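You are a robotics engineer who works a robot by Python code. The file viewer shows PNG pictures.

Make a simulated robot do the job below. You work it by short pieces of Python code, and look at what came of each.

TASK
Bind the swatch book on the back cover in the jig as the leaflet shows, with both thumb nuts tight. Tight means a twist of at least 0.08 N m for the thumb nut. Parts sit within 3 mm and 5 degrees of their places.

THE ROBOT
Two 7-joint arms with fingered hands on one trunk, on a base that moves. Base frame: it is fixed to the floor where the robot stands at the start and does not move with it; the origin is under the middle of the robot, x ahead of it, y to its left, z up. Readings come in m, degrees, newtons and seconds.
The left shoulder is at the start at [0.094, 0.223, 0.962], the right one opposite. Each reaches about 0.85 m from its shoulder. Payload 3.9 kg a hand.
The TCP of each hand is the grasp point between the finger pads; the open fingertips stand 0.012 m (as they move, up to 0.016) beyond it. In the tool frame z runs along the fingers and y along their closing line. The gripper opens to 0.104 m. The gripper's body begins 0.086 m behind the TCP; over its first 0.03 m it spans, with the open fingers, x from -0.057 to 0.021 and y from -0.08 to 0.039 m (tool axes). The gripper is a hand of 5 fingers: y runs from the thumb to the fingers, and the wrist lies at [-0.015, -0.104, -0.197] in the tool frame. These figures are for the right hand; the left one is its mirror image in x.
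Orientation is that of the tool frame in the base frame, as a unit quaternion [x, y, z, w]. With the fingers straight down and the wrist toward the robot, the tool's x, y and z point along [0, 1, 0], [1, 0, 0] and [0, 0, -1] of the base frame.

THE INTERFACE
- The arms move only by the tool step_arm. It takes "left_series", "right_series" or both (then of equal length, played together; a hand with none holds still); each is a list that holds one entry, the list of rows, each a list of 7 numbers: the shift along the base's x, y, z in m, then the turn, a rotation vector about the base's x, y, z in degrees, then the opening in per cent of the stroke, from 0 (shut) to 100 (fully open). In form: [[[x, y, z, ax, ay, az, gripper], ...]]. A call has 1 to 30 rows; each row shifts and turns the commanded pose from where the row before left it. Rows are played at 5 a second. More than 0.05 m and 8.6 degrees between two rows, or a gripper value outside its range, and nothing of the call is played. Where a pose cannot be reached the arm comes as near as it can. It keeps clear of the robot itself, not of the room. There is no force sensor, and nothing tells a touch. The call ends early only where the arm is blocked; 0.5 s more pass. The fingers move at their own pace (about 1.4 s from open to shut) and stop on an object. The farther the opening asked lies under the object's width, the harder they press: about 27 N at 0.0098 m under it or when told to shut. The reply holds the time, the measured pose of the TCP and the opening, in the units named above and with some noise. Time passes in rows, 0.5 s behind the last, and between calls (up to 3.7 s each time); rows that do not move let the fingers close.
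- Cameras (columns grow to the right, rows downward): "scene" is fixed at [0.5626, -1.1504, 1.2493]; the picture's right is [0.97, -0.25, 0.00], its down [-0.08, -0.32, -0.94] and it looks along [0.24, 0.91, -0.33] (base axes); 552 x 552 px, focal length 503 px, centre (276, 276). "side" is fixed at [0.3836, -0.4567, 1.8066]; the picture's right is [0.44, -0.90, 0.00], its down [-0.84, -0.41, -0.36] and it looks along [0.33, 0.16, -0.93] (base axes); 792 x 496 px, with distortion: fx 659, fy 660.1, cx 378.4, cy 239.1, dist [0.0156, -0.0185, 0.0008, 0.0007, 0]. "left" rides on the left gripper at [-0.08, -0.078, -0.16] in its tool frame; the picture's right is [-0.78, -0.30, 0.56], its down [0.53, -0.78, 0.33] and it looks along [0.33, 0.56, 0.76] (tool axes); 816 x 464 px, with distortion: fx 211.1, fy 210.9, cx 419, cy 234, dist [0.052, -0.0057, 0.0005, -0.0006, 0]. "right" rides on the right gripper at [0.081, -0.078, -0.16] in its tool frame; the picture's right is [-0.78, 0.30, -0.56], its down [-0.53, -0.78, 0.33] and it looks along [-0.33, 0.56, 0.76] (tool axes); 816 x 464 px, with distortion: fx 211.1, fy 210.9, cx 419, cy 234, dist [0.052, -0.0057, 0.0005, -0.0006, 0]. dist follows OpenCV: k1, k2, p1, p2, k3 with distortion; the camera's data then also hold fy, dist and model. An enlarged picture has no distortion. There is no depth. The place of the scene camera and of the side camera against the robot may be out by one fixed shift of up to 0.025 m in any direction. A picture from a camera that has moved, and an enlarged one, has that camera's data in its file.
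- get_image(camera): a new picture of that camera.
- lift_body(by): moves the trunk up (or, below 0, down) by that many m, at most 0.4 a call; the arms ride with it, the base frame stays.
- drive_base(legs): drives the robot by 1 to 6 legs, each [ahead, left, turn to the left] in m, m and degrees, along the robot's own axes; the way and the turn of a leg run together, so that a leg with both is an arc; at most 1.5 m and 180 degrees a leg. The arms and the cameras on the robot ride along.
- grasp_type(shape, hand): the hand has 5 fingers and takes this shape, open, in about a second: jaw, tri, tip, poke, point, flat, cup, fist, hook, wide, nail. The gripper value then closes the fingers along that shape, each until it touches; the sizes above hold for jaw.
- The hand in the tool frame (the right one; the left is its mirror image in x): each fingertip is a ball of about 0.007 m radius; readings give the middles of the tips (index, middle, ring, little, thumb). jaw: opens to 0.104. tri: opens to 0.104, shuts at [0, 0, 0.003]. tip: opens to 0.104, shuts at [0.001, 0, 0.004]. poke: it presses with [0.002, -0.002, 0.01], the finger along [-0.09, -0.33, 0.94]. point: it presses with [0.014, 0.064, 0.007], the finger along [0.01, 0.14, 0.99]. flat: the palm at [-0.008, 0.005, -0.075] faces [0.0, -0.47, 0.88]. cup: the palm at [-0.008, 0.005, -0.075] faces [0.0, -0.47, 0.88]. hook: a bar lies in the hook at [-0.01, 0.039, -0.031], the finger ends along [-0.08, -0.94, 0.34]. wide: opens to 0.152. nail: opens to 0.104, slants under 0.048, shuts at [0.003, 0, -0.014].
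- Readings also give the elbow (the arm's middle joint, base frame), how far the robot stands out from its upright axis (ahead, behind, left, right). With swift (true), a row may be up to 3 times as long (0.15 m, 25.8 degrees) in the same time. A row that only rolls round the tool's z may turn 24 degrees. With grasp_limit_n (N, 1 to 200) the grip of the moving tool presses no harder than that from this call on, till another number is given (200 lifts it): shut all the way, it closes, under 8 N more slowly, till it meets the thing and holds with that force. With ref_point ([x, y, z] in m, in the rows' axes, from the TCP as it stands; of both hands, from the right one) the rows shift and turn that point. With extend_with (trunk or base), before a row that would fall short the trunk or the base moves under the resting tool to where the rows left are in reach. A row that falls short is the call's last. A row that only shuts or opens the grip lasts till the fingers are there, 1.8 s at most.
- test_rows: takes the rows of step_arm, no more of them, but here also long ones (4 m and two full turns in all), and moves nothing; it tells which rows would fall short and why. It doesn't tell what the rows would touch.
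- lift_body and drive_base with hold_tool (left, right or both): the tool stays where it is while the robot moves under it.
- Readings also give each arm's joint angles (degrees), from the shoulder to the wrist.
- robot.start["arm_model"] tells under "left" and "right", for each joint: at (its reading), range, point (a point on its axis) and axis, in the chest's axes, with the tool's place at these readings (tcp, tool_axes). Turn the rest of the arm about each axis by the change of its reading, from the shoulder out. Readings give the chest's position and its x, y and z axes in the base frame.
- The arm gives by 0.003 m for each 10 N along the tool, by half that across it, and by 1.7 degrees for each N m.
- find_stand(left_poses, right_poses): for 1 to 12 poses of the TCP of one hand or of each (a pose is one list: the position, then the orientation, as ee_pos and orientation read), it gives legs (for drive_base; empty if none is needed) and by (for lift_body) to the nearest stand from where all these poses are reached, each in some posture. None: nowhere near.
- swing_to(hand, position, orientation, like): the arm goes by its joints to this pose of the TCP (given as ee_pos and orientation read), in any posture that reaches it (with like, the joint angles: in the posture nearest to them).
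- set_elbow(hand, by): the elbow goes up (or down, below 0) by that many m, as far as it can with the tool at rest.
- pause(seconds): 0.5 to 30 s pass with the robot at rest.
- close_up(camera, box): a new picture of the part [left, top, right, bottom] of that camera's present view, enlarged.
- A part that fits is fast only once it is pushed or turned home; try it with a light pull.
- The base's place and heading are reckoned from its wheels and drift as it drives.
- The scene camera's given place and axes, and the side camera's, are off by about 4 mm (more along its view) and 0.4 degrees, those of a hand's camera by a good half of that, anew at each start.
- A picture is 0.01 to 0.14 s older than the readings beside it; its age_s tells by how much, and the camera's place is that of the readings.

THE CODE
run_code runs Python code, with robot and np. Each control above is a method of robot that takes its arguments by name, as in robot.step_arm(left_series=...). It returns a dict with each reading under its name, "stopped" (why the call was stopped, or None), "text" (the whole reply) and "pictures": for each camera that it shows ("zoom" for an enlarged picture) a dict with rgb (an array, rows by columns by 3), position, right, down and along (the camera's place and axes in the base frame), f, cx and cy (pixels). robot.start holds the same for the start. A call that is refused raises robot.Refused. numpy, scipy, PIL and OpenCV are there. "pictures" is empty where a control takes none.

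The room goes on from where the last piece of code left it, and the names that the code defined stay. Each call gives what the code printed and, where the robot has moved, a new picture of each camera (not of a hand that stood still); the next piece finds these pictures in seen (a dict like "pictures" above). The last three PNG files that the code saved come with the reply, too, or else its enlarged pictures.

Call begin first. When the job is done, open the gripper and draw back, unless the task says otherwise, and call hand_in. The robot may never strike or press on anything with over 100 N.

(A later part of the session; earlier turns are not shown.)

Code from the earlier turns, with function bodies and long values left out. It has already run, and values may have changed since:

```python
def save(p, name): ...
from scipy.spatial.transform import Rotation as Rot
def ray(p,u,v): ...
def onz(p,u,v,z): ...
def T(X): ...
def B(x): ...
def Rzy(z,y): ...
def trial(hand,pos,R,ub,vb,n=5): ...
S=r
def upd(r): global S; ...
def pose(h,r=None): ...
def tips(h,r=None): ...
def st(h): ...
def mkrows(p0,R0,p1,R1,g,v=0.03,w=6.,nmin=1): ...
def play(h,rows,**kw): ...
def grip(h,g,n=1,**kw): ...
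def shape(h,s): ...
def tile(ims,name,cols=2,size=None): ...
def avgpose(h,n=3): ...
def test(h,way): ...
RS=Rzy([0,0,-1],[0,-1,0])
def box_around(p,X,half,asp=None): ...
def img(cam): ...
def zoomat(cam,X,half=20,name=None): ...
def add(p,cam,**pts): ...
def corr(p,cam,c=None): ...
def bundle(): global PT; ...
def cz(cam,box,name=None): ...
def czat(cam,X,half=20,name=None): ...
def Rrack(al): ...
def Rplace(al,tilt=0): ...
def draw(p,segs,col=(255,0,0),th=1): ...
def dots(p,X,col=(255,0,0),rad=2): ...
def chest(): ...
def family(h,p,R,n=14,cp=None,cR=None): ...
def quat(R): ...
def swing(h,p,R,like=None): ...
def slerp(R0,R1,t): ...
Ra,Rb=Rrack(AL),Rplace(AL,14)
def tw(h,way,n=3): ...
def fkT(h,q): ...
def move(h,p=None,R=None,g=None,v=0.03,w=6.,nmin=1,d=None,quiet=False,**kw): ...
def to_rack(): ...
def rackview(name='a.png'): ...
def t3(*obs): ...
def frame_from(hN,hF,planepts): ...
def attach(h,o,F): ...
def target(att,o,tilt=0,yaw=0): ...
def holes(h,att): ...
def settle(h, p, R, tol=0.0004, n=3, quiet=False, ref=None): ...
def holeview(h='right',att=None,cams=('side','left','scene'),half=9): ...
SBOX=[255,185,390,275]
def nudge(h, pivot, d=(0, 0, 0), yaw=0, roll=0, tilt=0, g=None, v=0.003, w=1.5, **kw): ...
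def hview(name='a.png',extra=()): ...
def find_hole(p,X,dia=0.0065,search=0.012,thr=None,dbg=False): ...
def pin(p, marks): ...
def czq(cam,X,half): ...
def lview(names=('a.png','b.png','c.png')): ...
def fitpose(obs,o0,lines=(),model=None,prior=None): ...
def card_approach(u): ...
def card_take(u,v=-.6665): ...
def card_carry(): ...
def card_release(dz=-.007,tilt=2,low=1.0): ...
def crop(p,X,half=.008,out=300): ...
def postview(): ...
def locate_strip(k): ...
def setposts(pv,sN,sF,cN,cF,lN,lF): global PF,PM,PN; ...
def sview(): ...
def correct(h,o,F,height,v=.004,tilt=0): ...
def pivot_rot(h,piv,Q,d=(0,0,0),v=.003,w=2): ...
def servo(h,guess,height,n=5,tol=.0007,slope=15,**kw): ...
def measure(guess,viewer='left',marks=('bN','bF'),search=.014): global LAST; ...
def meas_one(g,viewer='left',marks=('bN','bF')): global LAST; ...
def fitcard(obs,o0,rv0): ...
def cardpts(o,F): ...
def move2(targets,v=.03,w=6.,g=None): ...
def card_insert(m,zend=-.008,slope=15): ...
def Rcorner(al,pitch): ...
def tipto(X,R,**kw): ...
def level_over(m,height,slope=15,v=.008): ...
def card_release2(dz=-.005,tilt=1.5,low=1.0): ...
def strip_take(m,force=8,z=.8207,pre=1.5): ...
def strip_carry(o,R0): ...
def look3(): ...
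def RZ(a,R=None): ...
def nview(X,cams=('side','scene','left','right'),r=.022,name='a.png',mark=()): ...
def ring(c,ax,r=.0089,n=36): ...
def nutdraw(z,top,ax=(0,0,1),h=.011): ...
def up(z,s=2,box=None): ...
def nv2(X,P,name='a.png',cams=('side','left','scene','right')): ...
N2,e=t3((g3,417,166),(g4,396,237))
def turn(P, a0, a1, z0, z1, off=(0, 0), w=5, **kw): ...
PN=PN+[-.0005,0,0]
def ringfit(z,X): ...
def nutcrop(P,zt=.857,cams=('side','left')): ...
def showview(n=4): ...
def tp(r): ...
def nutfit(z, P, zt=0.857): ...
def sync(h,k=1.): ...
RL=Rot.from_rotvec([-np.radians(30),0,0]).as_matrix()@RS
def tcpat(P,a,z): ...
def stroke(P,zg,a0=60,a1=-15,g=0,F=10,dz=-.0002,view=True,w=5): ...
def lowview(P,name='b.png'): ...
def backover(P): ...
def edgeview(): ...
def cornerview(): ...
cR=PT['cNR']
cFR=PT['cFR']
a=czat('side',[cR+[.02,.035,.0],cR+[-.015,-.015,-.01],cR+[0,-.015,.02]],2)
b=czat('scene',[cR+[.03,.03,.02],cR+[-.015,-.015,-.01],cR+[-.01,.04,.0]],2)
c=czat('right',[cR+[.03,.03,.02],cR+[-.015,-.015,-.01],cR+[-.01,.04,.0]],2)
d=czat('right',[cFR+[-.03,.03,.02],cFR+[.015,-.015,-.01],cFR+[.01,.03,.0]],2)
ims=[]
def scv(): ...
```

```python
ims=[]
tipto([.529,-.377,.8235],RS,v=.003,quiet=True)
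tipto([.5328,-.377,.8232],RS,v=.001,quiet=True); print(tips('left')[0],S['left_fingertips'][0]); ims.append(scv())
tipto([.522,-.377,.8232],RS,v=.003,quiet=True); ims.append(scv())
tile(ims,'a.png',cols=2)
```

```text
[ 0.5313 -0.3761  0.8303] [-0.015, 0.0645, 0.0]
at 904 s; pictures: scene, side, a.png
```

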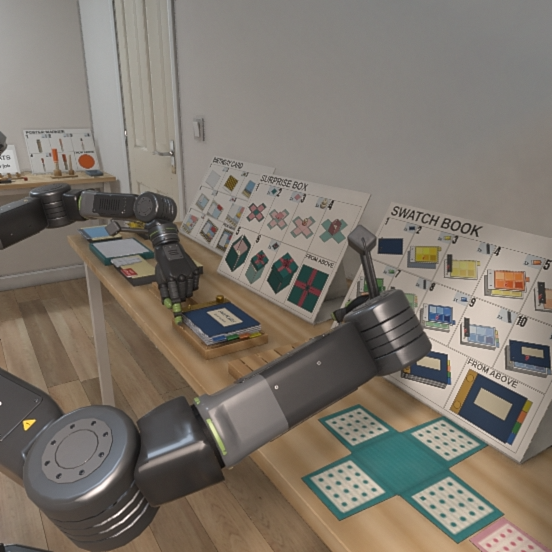

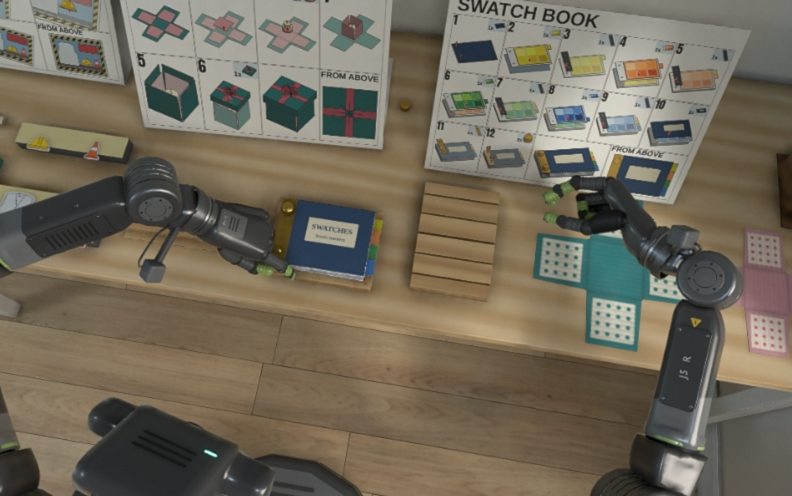

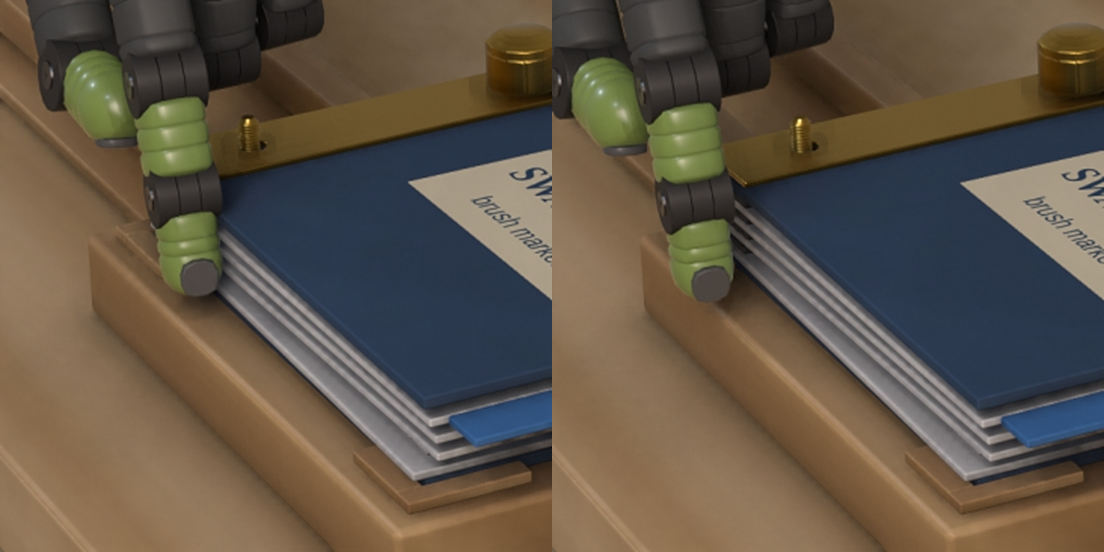

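```python
ims=[]
tipto([.519,-.377,.832],RS,v=.005,quiet=True)
tipto([.519,-.444,.832],RS,v=.015,quiet=True); sync('left',.8)
tipto([.524,-.444,.8225],RS,v=.004); print(tips('left')[0]); ims.append(scv())
tipto([.5315,-.444,.8222],RS,v=.0015,quiet=True); print(tips('left')[0],S['left_fingertips'][0]); ims.append(scv())
tipto([.522,-.444,.8225],RS,v=.003,quiet=True)
tipto([.520,-.444,.88],RS,v=.02,quiet=True); ims.append(scv())
tile(ims,'a.png',cols=3); cz('side',SBOX,'b.png');
```

```text
left at [ 0.5368 -0.3795  0.8296] err mm [-1.2  0.5  0.1] deg [-0.2  0.1  0.4] open 0.0961 q [118.  27. -93.  93. 116. -58. -28.]
[ 0.5228 -0.4432  0.8293]
[ 0.5309 -0.4425  0.8279] [-0.0144, 0.0636, 0.0006]
at 911 s; pictures: scene, left, side, a.png, b.png
```

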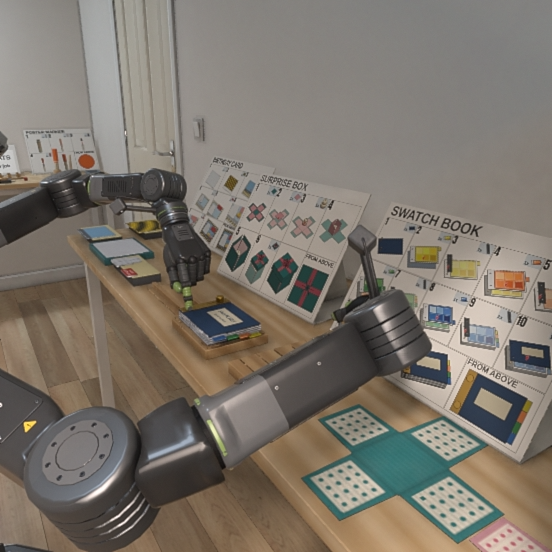

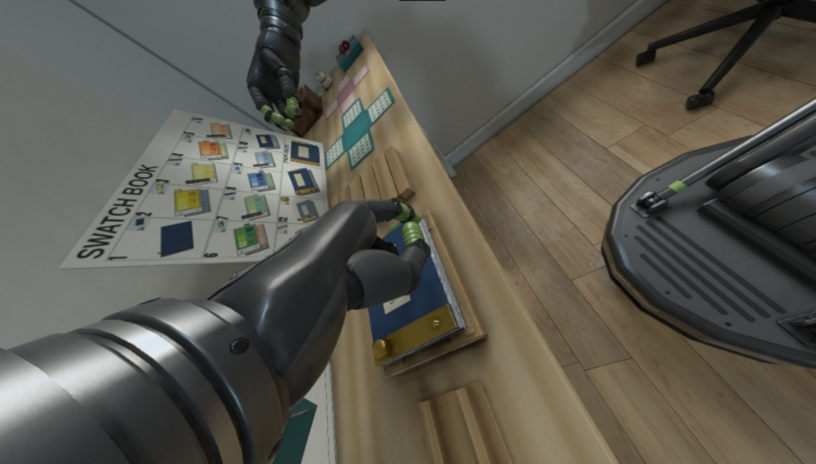

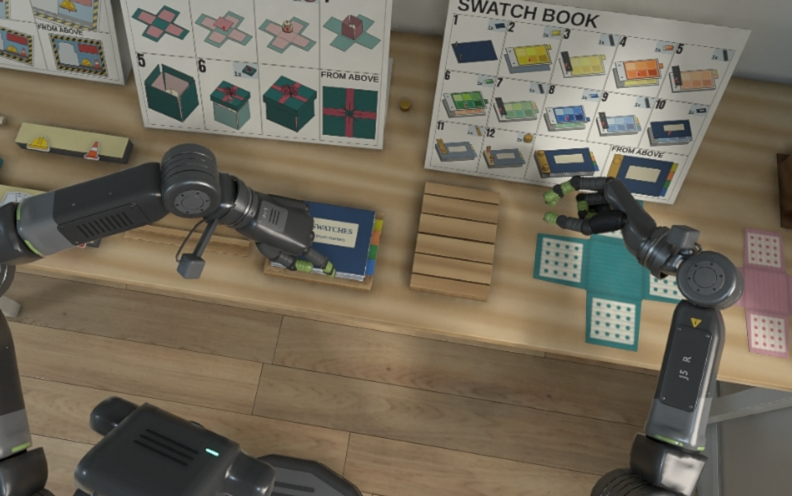

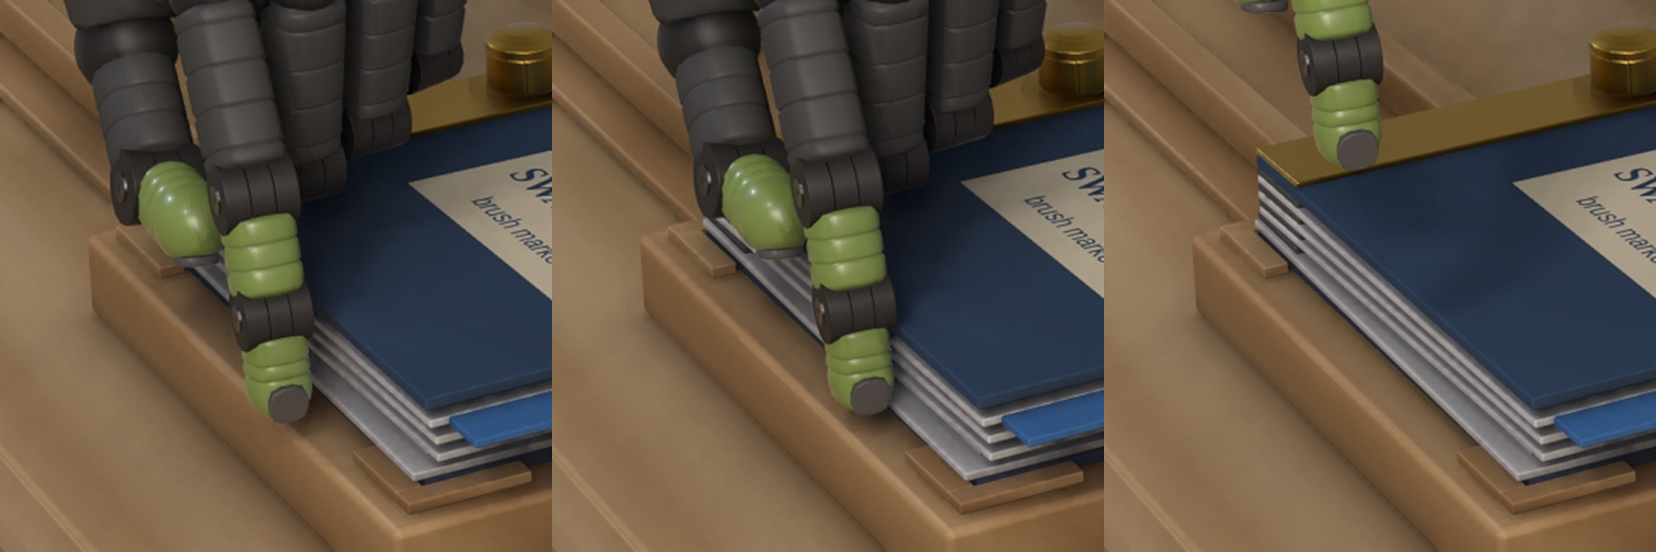

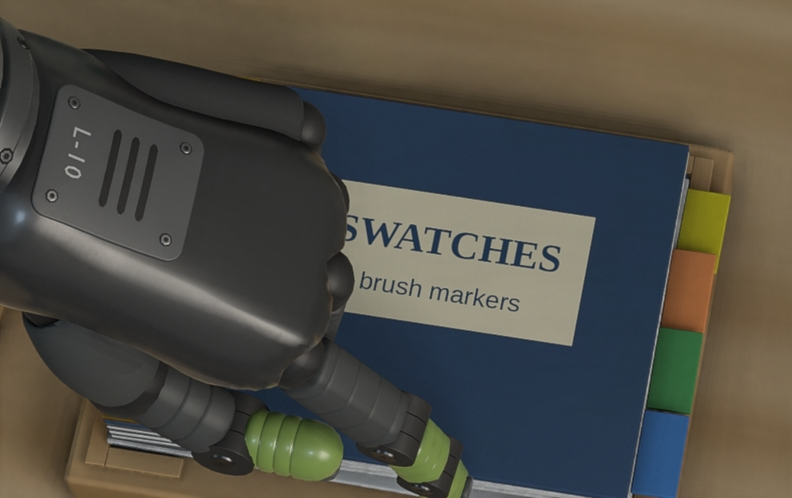

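```python
move('left',[.60,-.27,.92],RS,quiet=True); sync('left',.8)
move('right',[.60,-.72,1.0],Ra,quiet=True)
shape('right','flat'); print(S['right_fingertips'])
def Rshake(phi,psi=0,roll=0):
    f,s=np.radians(phi),np.radians(psi)
    a=np.array([np.cos(f)*np.cos(s),np.cos(f)*np.sin(s),-np.sin(f)]); x=np.array([np.sin(f)*np.cos(s),np.sin(f)*np.sin(s),np.cos(f)]); n=np.cross(x,a)
    R=np.c_[x,a,n]@np.array([[1,0,0],[0,.766,.643],[0,-.643,.766]])
    R=Rot.from_rotvec(-a*np.radians(roll)).as_matrix()@Rot.from_matrix(R).as_matrix(); return R
FT=np.array(S['right_fingertips'])
for phi in (40,50,60,70): print(phi,np.round((FT@Rshake(phi,8).T)*1000).tolist())
for phi in (45,55,62):
    R=Rshake(phi,8); tw('right',[(np.array([.68,-.54,.90])-R@FT[2],R),(np.array([.70,-.51,.83])-R@FT[2],R),(np.array([.875,-.502,.82])-R@FT[2],R)])
```

```text
[[0.0109, 0.0936, -0.0217], [-0.0103, 0.1022, -0.0171], [-0.0325, 0.0893, -0.0153], [-0.0565, 0.0668, -0.028], [0.0464, 0.053, -0.0442]]
40 [[61.0, -69.0, -29.0], [55.0, -72.0, -51.0], [33.0, -65.0, -63.0], [-2.0, -65.0, -65.0], [48.0, -62.0, 28.0]]
50 [[56.0, -70.0, -37.0], [46.0, -73.0, -58.0], [22.0, -67.0, -66.0], [-13.0, -67.0, -62.0], [52.0, -61.0, 20.0]]
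60 [[49.0, -71.0, -45.0], [35.0, -75.0, -63.0], [11.0, -68.0, -67.0], [-23.0, -68.0, -57.0], [55.0, -61.0, 13.0]]
70 [[40.0, -72.0, -51.0], [24.0, -76.0, -67.0], [-1.0, -70.0, -66.0], [-32.0, -70.0, -50.0], [57.0, -61.0, 4.0]]
every row is in reach
right hand would fall short: row 9 (row 9: the arm is stretched; short by 0.007 m and 0.0 degrees; the last pose is in reach with the trunk moved by -0.05 m; with extend_with the robot looks for a place from which the rows are in reach)
right hand would fall short: row 9 (row 9: the arm is stretched; short by 0.038 m and 0.0 degrees; no clear posture reaches the last pose from here; it does with the base 0.1 m ahead and 0.0 to the left; it does with the tool turned by [18.0, -13.0, -20.0] degrees about the base axes; with extend_with the robot looks for a place from which the rows are in reach)
at 915 s; pictures: scene, right, left, side
```

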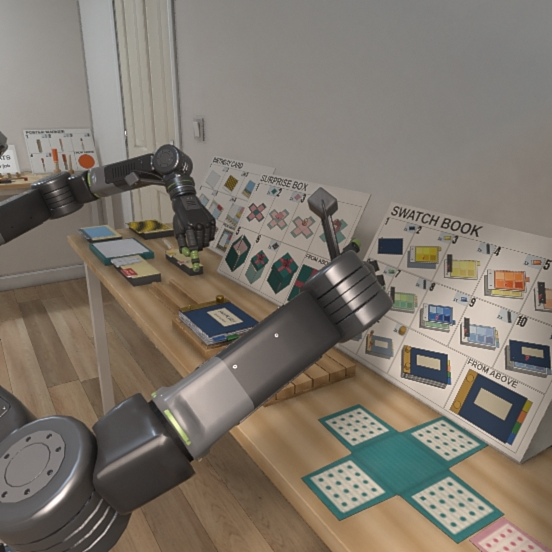

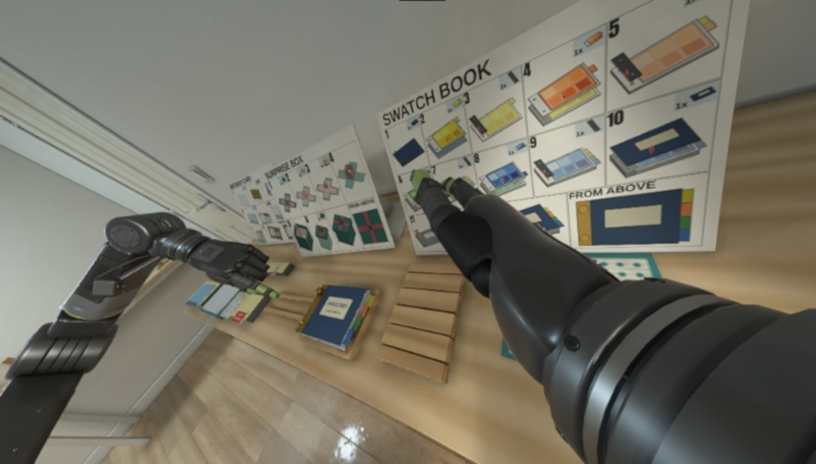

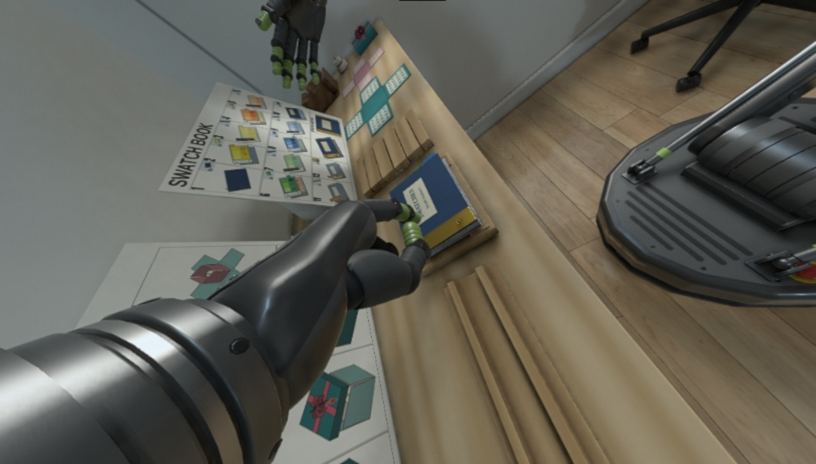

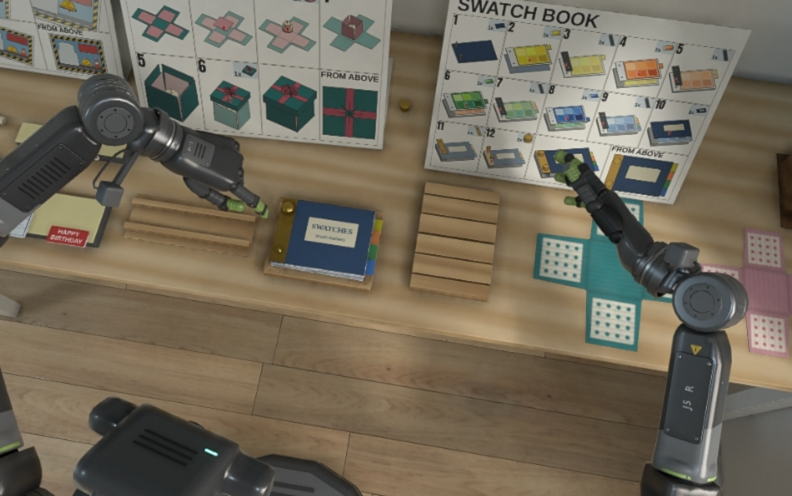

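```python
RK=Rshake(45,10); ring_=FT[2]
def ringto(X,R=None,**kw):
    R=RK if R is None else R
    return move('right',np.array(X)-R@ring_,R,**kw)
ringto([.68,-.56,.92],w=7); sync('right',.8)
ringto([.735,-.510,.835],v=.02); print(tips('right'))
RV=RZ(50)
tw('left',[([.66,-.33,.92],RV)])
z=cz('side',[340,30,500,250],'a.png')
```

```text
right at [ 0.6524 -0.4979  0.9832] err mm [ 2.6 -2.8 -1.2] deg [0.2 0.  0.3] open 0.096 q [116.  51. -73. 102. -98.  70. -52.]
right at [ 0.7063 -0.4448  0.898 ] err mm [ 1.5  0.3 -1.4] deg [ 0.3 -0.   0.5] open 0.096 q [ 108.   41.  -77.   95. -109.   61.  -49.]
[[ 0.7687 -0.5154  0.8649]
 [ 0.762  -0.5196  0.8414]
 [ 0.7392 -0.5207  0.8322]
 [ 0.7055 -0.5221  0.8339]
 [ 0.7557 -0.5105  0.9165]]
every row is in reach
at 919 s; pictures: scene, right, side, a.png
```

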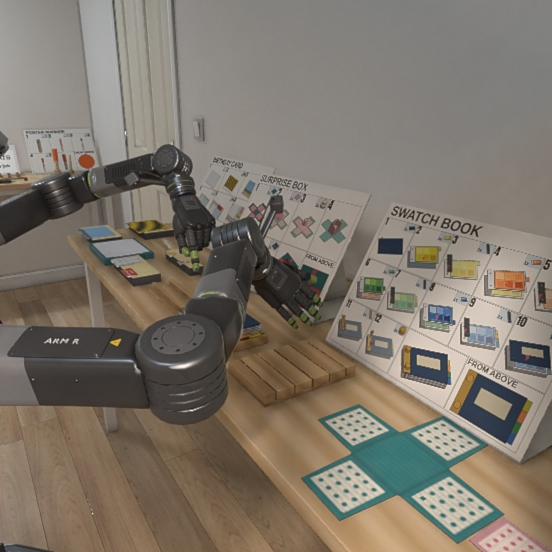

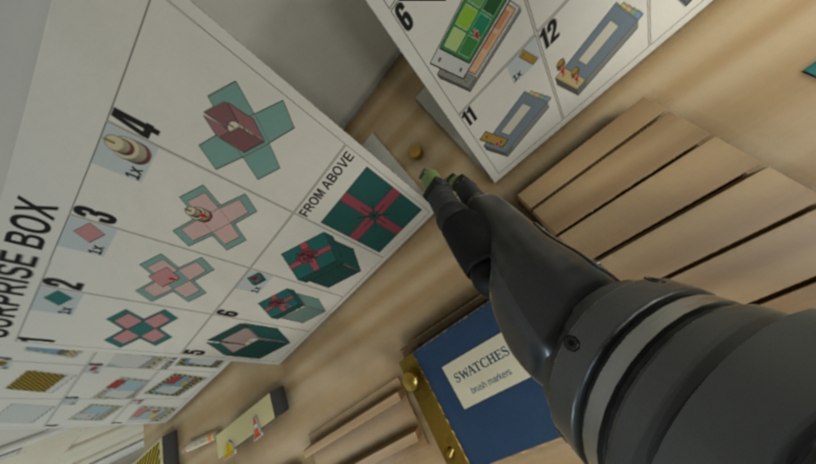

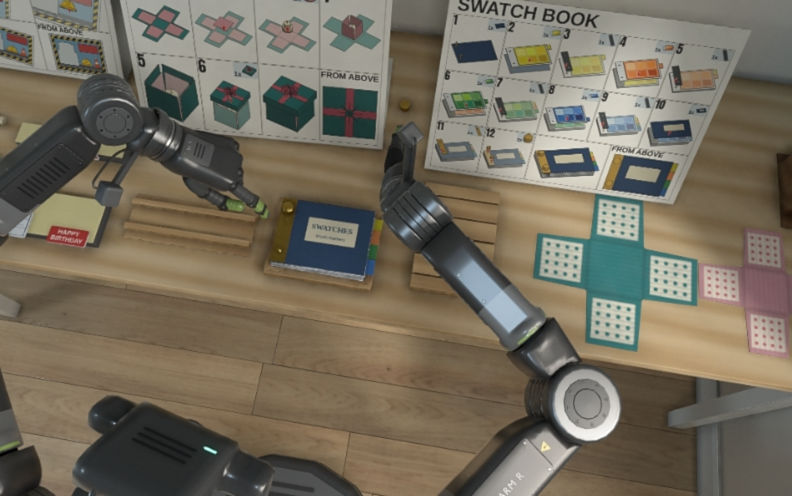

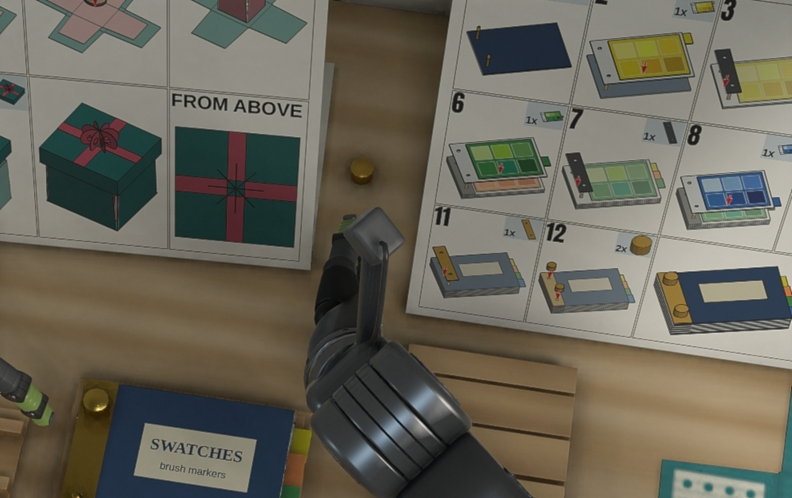

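```python
FT=np.array(S['right_fingertips']); ring_=FT[2]; print(FT)
for nm,uv,h in (('thumb tip L',(341,222),.917),('thumb MCP L',(322,268),.945),('thenar',(316,305),.96),('heel',(304,370),.99),('hand R',(384,335),.96)):
    print(nm,T(onz(z,*uv,h)))
zr=cz('right',[380,100,620,330],'a.png'); zc=cz('scene',[225,205,345,345],'b.png')
zl=czat('left',[[.60,-.51,1.05],[.88,-.5,.8],[.88,-.5,1.0],[.65,-.5,.8]],3,'c.png')
# leaflet edges
print('L edge',t3((z,311,258),(z,311,258)) if False else '')
for uv in ((326,60),(318,170)):
    o,d=ray(z,*uv); o=T(o); d=T(d); t=(0.779+.51*(o[2]-.804)-o[0])/(d[0]-.51*d[2]); print('left board edge',o+t*d)
for uv in ((452,10),(428,170)):
    o,d=ray(z,*uv); o=T(o); d=T(d); t=(0.756+.51*(o[2]-.803)-o[0])/(d[0]-.51*d[2]); print('right board edge',o+t*d)
```

```text
[[ 0.0111  0.096  -0.025 ]
 [-0.0107  0.1067 -0.02  ]
 [-0.0332  0.0974 -0.0239]
 [-0.0556  0.0754 -0.0362]
 [ 0.0393  0.0569 -0.0481]]
thumb tip L [ 0.7579 -0.4997  0.917 ]
thumb MCP L [ 0.7052 -0.4943  0.945 ]
thenar [ 0.6699 -0.4958  0.96  ]
heel [ 0.6097 -0.4976  0.99  ]
hand R [ 0.6557 -0.5415  0.96  ]
L edge 
left board edge [ 0.8577 -0.4733  0.9582]
left board edge [ 0.8187 -0.4746  0.8819]
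right board edge [ 0.8653 -0.5536  1.0173]
right board edge [ 0.8116 -0.5532  0.9121]
at 919 s; pictures: a.png, b.png, c.png
```

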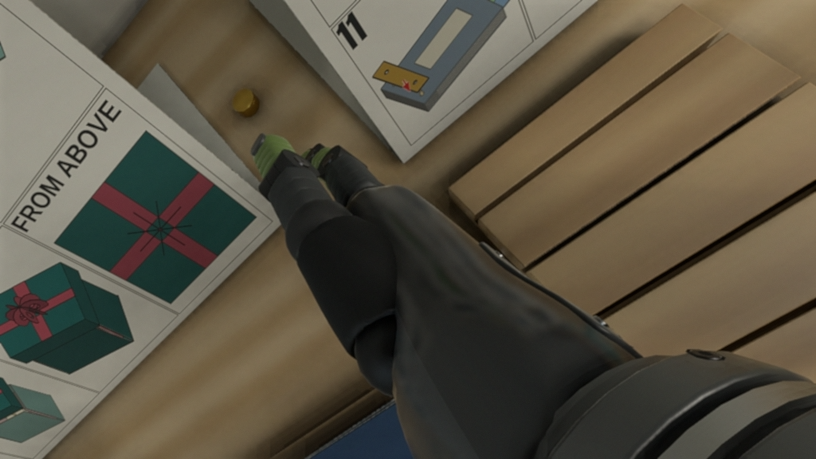

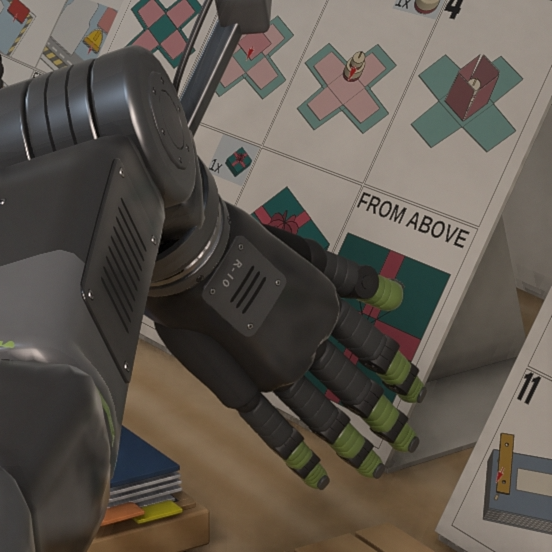

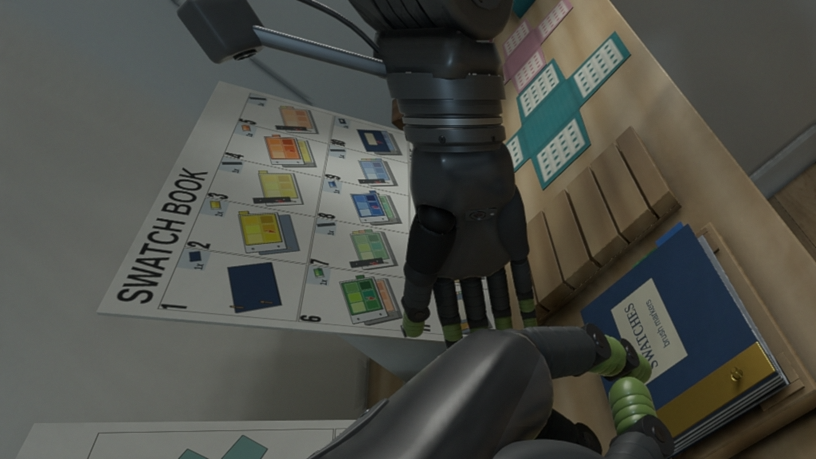

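```python
move('left',[.61,-.30,.90],RZ(45),quiet=True)
move('left',[.62,-.335,.88],RZ(90))
RK=Rshake(45,17)
sync('right',.8)
ringto([.74,-.5075,.830],v=.01,quiet=True)
ringto([.80,-.5075,.829],v=.012); print(tips('right'))
def gapview(X=None):
    X=N2 if X is None else X
    a=czat('left',[X+[.03,0,.03],X+[-.08,0,-.012],X+[0,.035,0],X+[0,-.055,0],X+[-.03,0,.13]],3)
    b=cz('side',[365,40,455,200]); c=cz('right',[380,100,560,270])
    save(a,'a.png'); save(b,'b.png'); save(c,'c.png'); return a,b,c
gv=gapview()
```

```text
left at [ 0.6199 -0.3347  0.8787] err mm [-0.1  0.3 -1.3] deg [-0.  -0.3 -0. ] open 0.0961 q [ 142.   17. -114.   95.   85.  -66.   80.]
right at [ 0.7593 -0.4375  0.895 ] err mm [ 0.5 -2.   0.6] deg [ 0.3  0.1 -0. ] open 0.096 q [107.  33. -76.  76. -99.  57. -70.]
[[ 0.8292 -0.5005  0.8617]
 [ 0.823  -0.5055  0.8382]
 [ 0.8003 -0.5092  0.8292]
 [ 0.7671 -0.5144  0.8309]
 [ 0.8159 -0.4971  0.9134]]
at 927 s; pictures: scene, right, left, side, a.png, b.png, c.png
```

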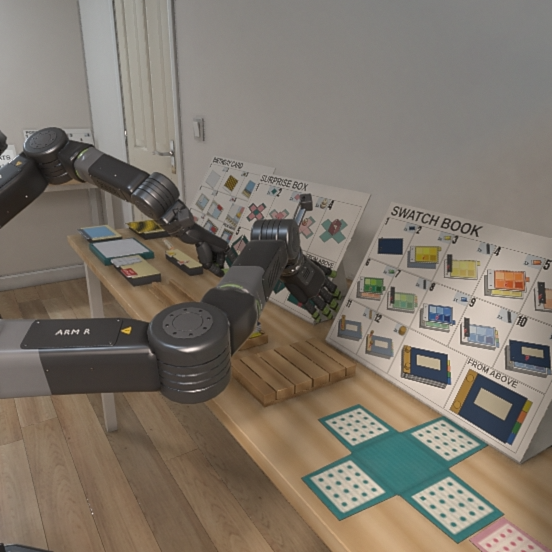

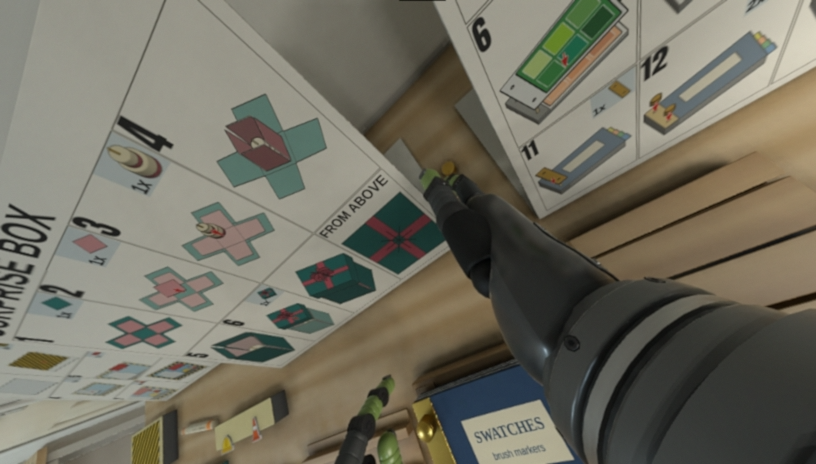

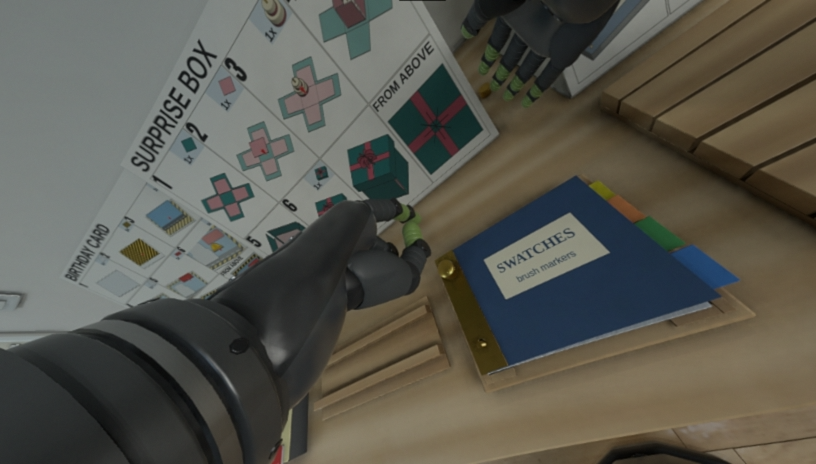

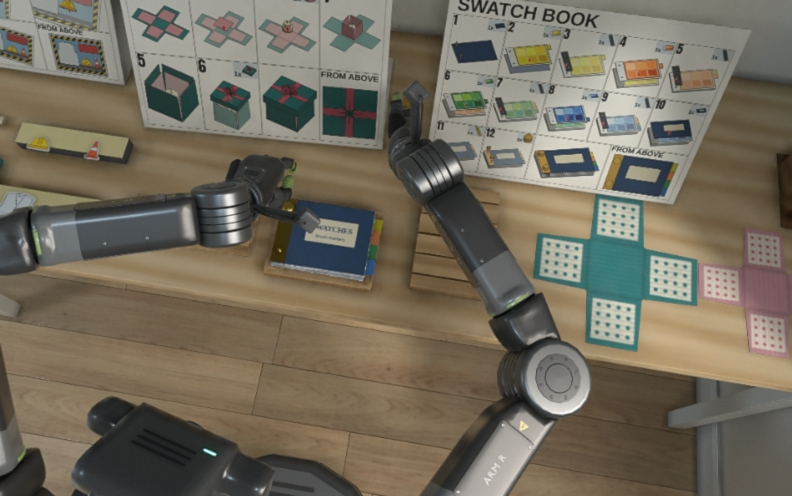

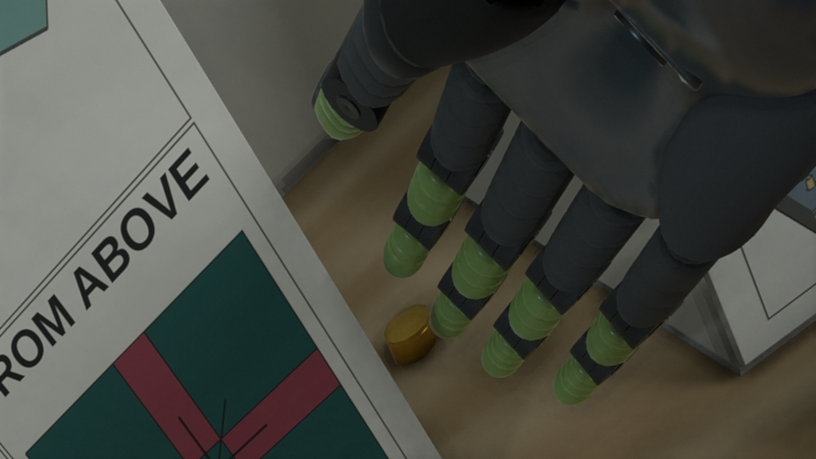

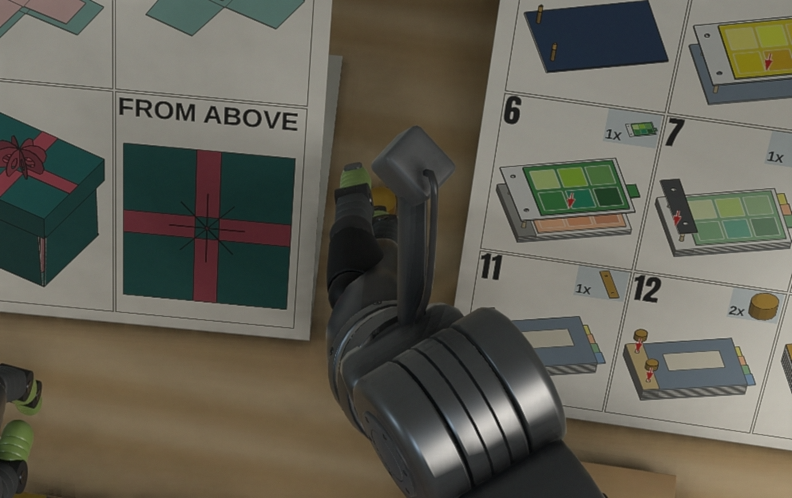

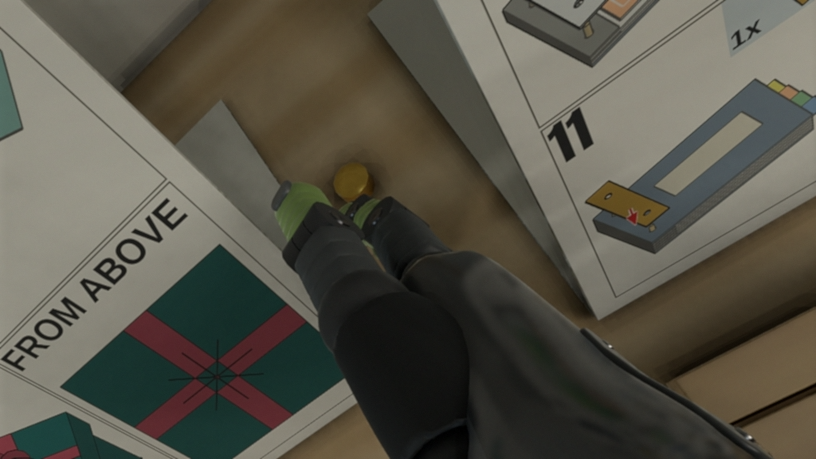

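```python
import inspect
print(pose('right'), tips('right'))
print(pose('left'))
```

```text
(array([ 0.7593, -0.4375,  0.895 ]), array([[ 0.678 ,  0.7044,  0.2099],
       [ 0.203 , -0.454 ,  0.8676],
       [ 0.7065, -0.5456, -0.4508]])) [[ 0.8292 -0.5005  0.8617]
 [ 0.823  -0.5055  0.8382]
 [ 0.8003 -0.5092  0.8292]
 [ 0.7671 -0.5144  0.8309]
 [ 0.8159 -0.4971  0.9134]]
(array([ 0.6197, -0.3344,  0.8792]), array([[ 0.0001,  1.    ,  0.0056],
       [ 1.    , -0.0001, -0.0008],
       [-0.0008,  0.0056, -1.    ]]))
at 927 s; pictures: none, as the robot has not moved
```

```python
a,b,c=gapview()
```

```text
at 927 s; pictures: a.png, b.png, c.png
```

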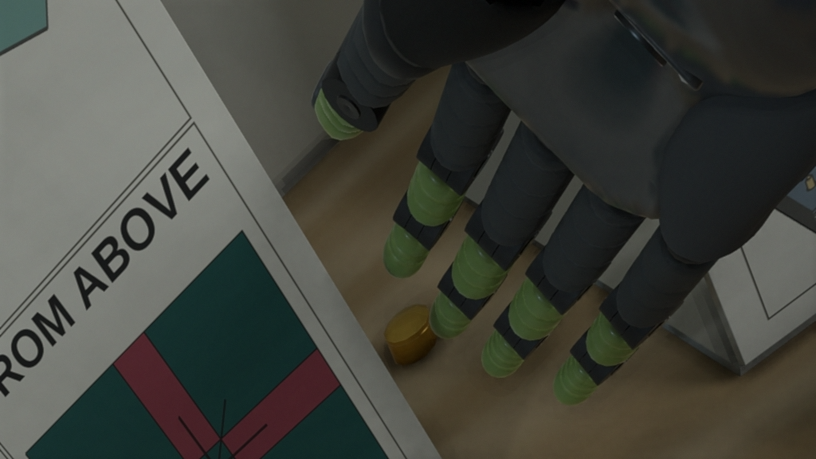

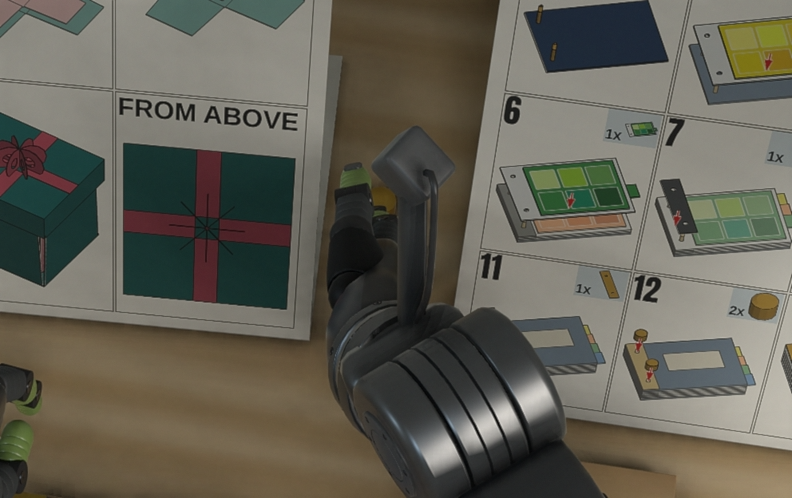

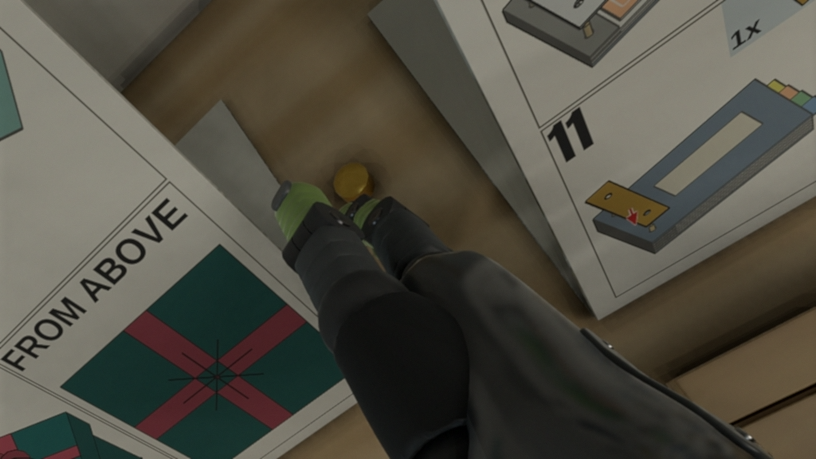

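```python
ringto([.835,-.506,.829],v=.015); print(tips('right')); a,b,c=gapview()
```

```text
right at [ 0.7944 -0.4352  0.8951] err mm [ 0.6 -1.2  0.7] deg [0.3 0.1 0.1] open 0.096 q [107.  28. -75.  63. -97.  56. -78.]
[[ 0.8645 -0.498   0.8619]
 [ 0.8583 -0.503   0.8384]
 [ 0.8357 -0.5068  0.8293]
 [ 0.8025 -0.5121  0.831 ]
 [ 0.8511 -0.4946  0.9136]]
at 928 s; pictures: scene, right, side, a.png, b.png, c.png
```

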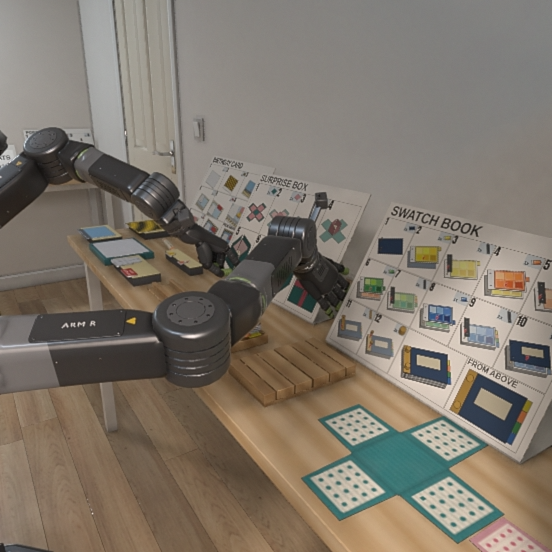

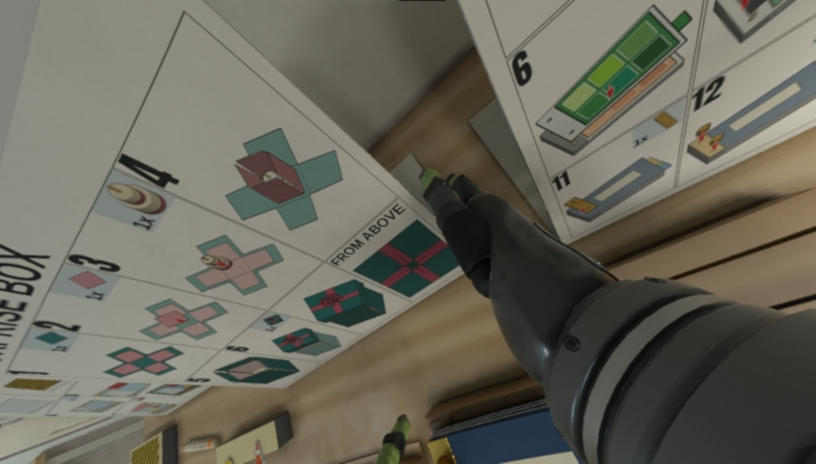

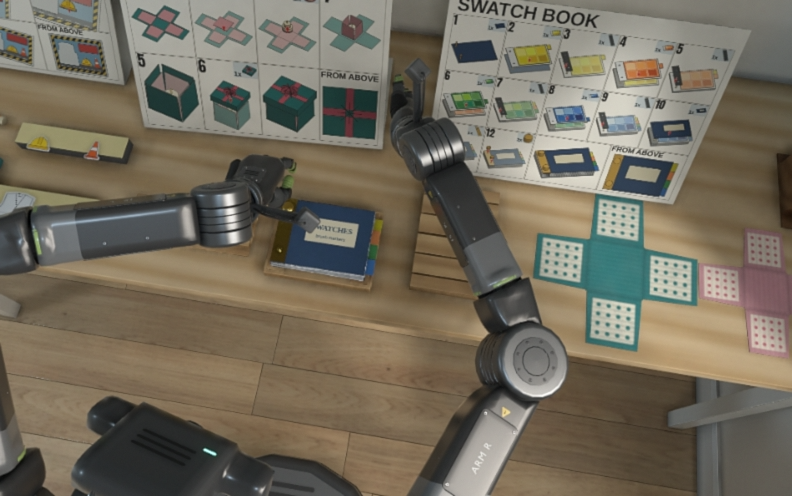

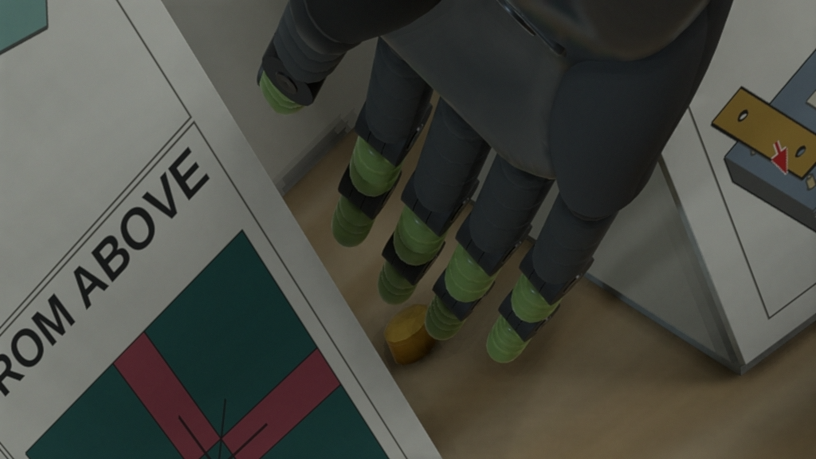

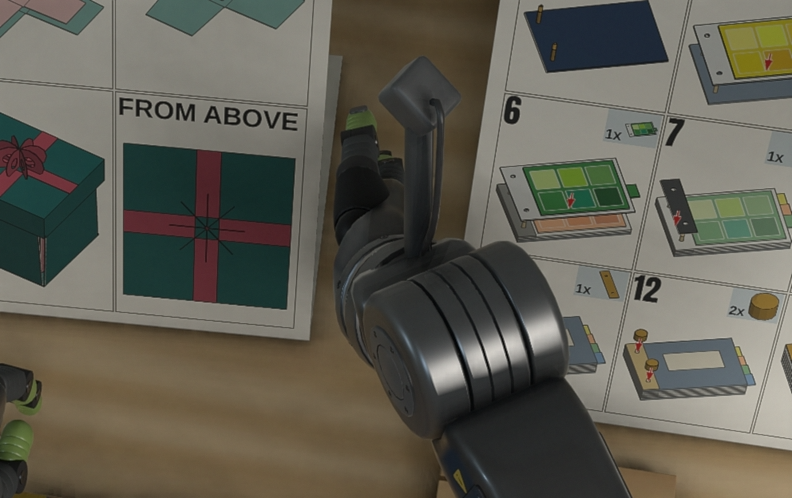

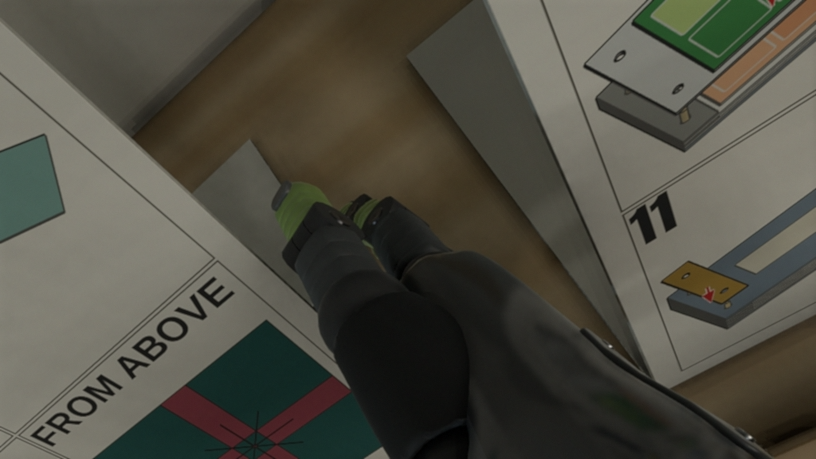

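```python
ringto([.858,-.505,.829],v=.012); print(tips('right'))
a,b,c=gapview()
z=cz('scene',[290,220,380,340]); save(z,'c.png')
```

```text
right at [ 0.8178 -0.4343  0.8951] err mm [ 1.  -1.3  0.7] deg [ 0.1 -0.1  0.3] open 0.096 q [107.  23. -74.  54. -95.  56. -84.]
[[ 0.8881 -0.497   0.8623]
 [ 0.882  -0.5021  0.8388]
 [ 0.8594 -0.5059  0.8296]
 [ 0.8262 -0.5113  0.8313]
 [ 0.8746 -0.4935  0.9139]]
at 929 s; pictures: scene, right, side, a.png, b.png, c.png
```

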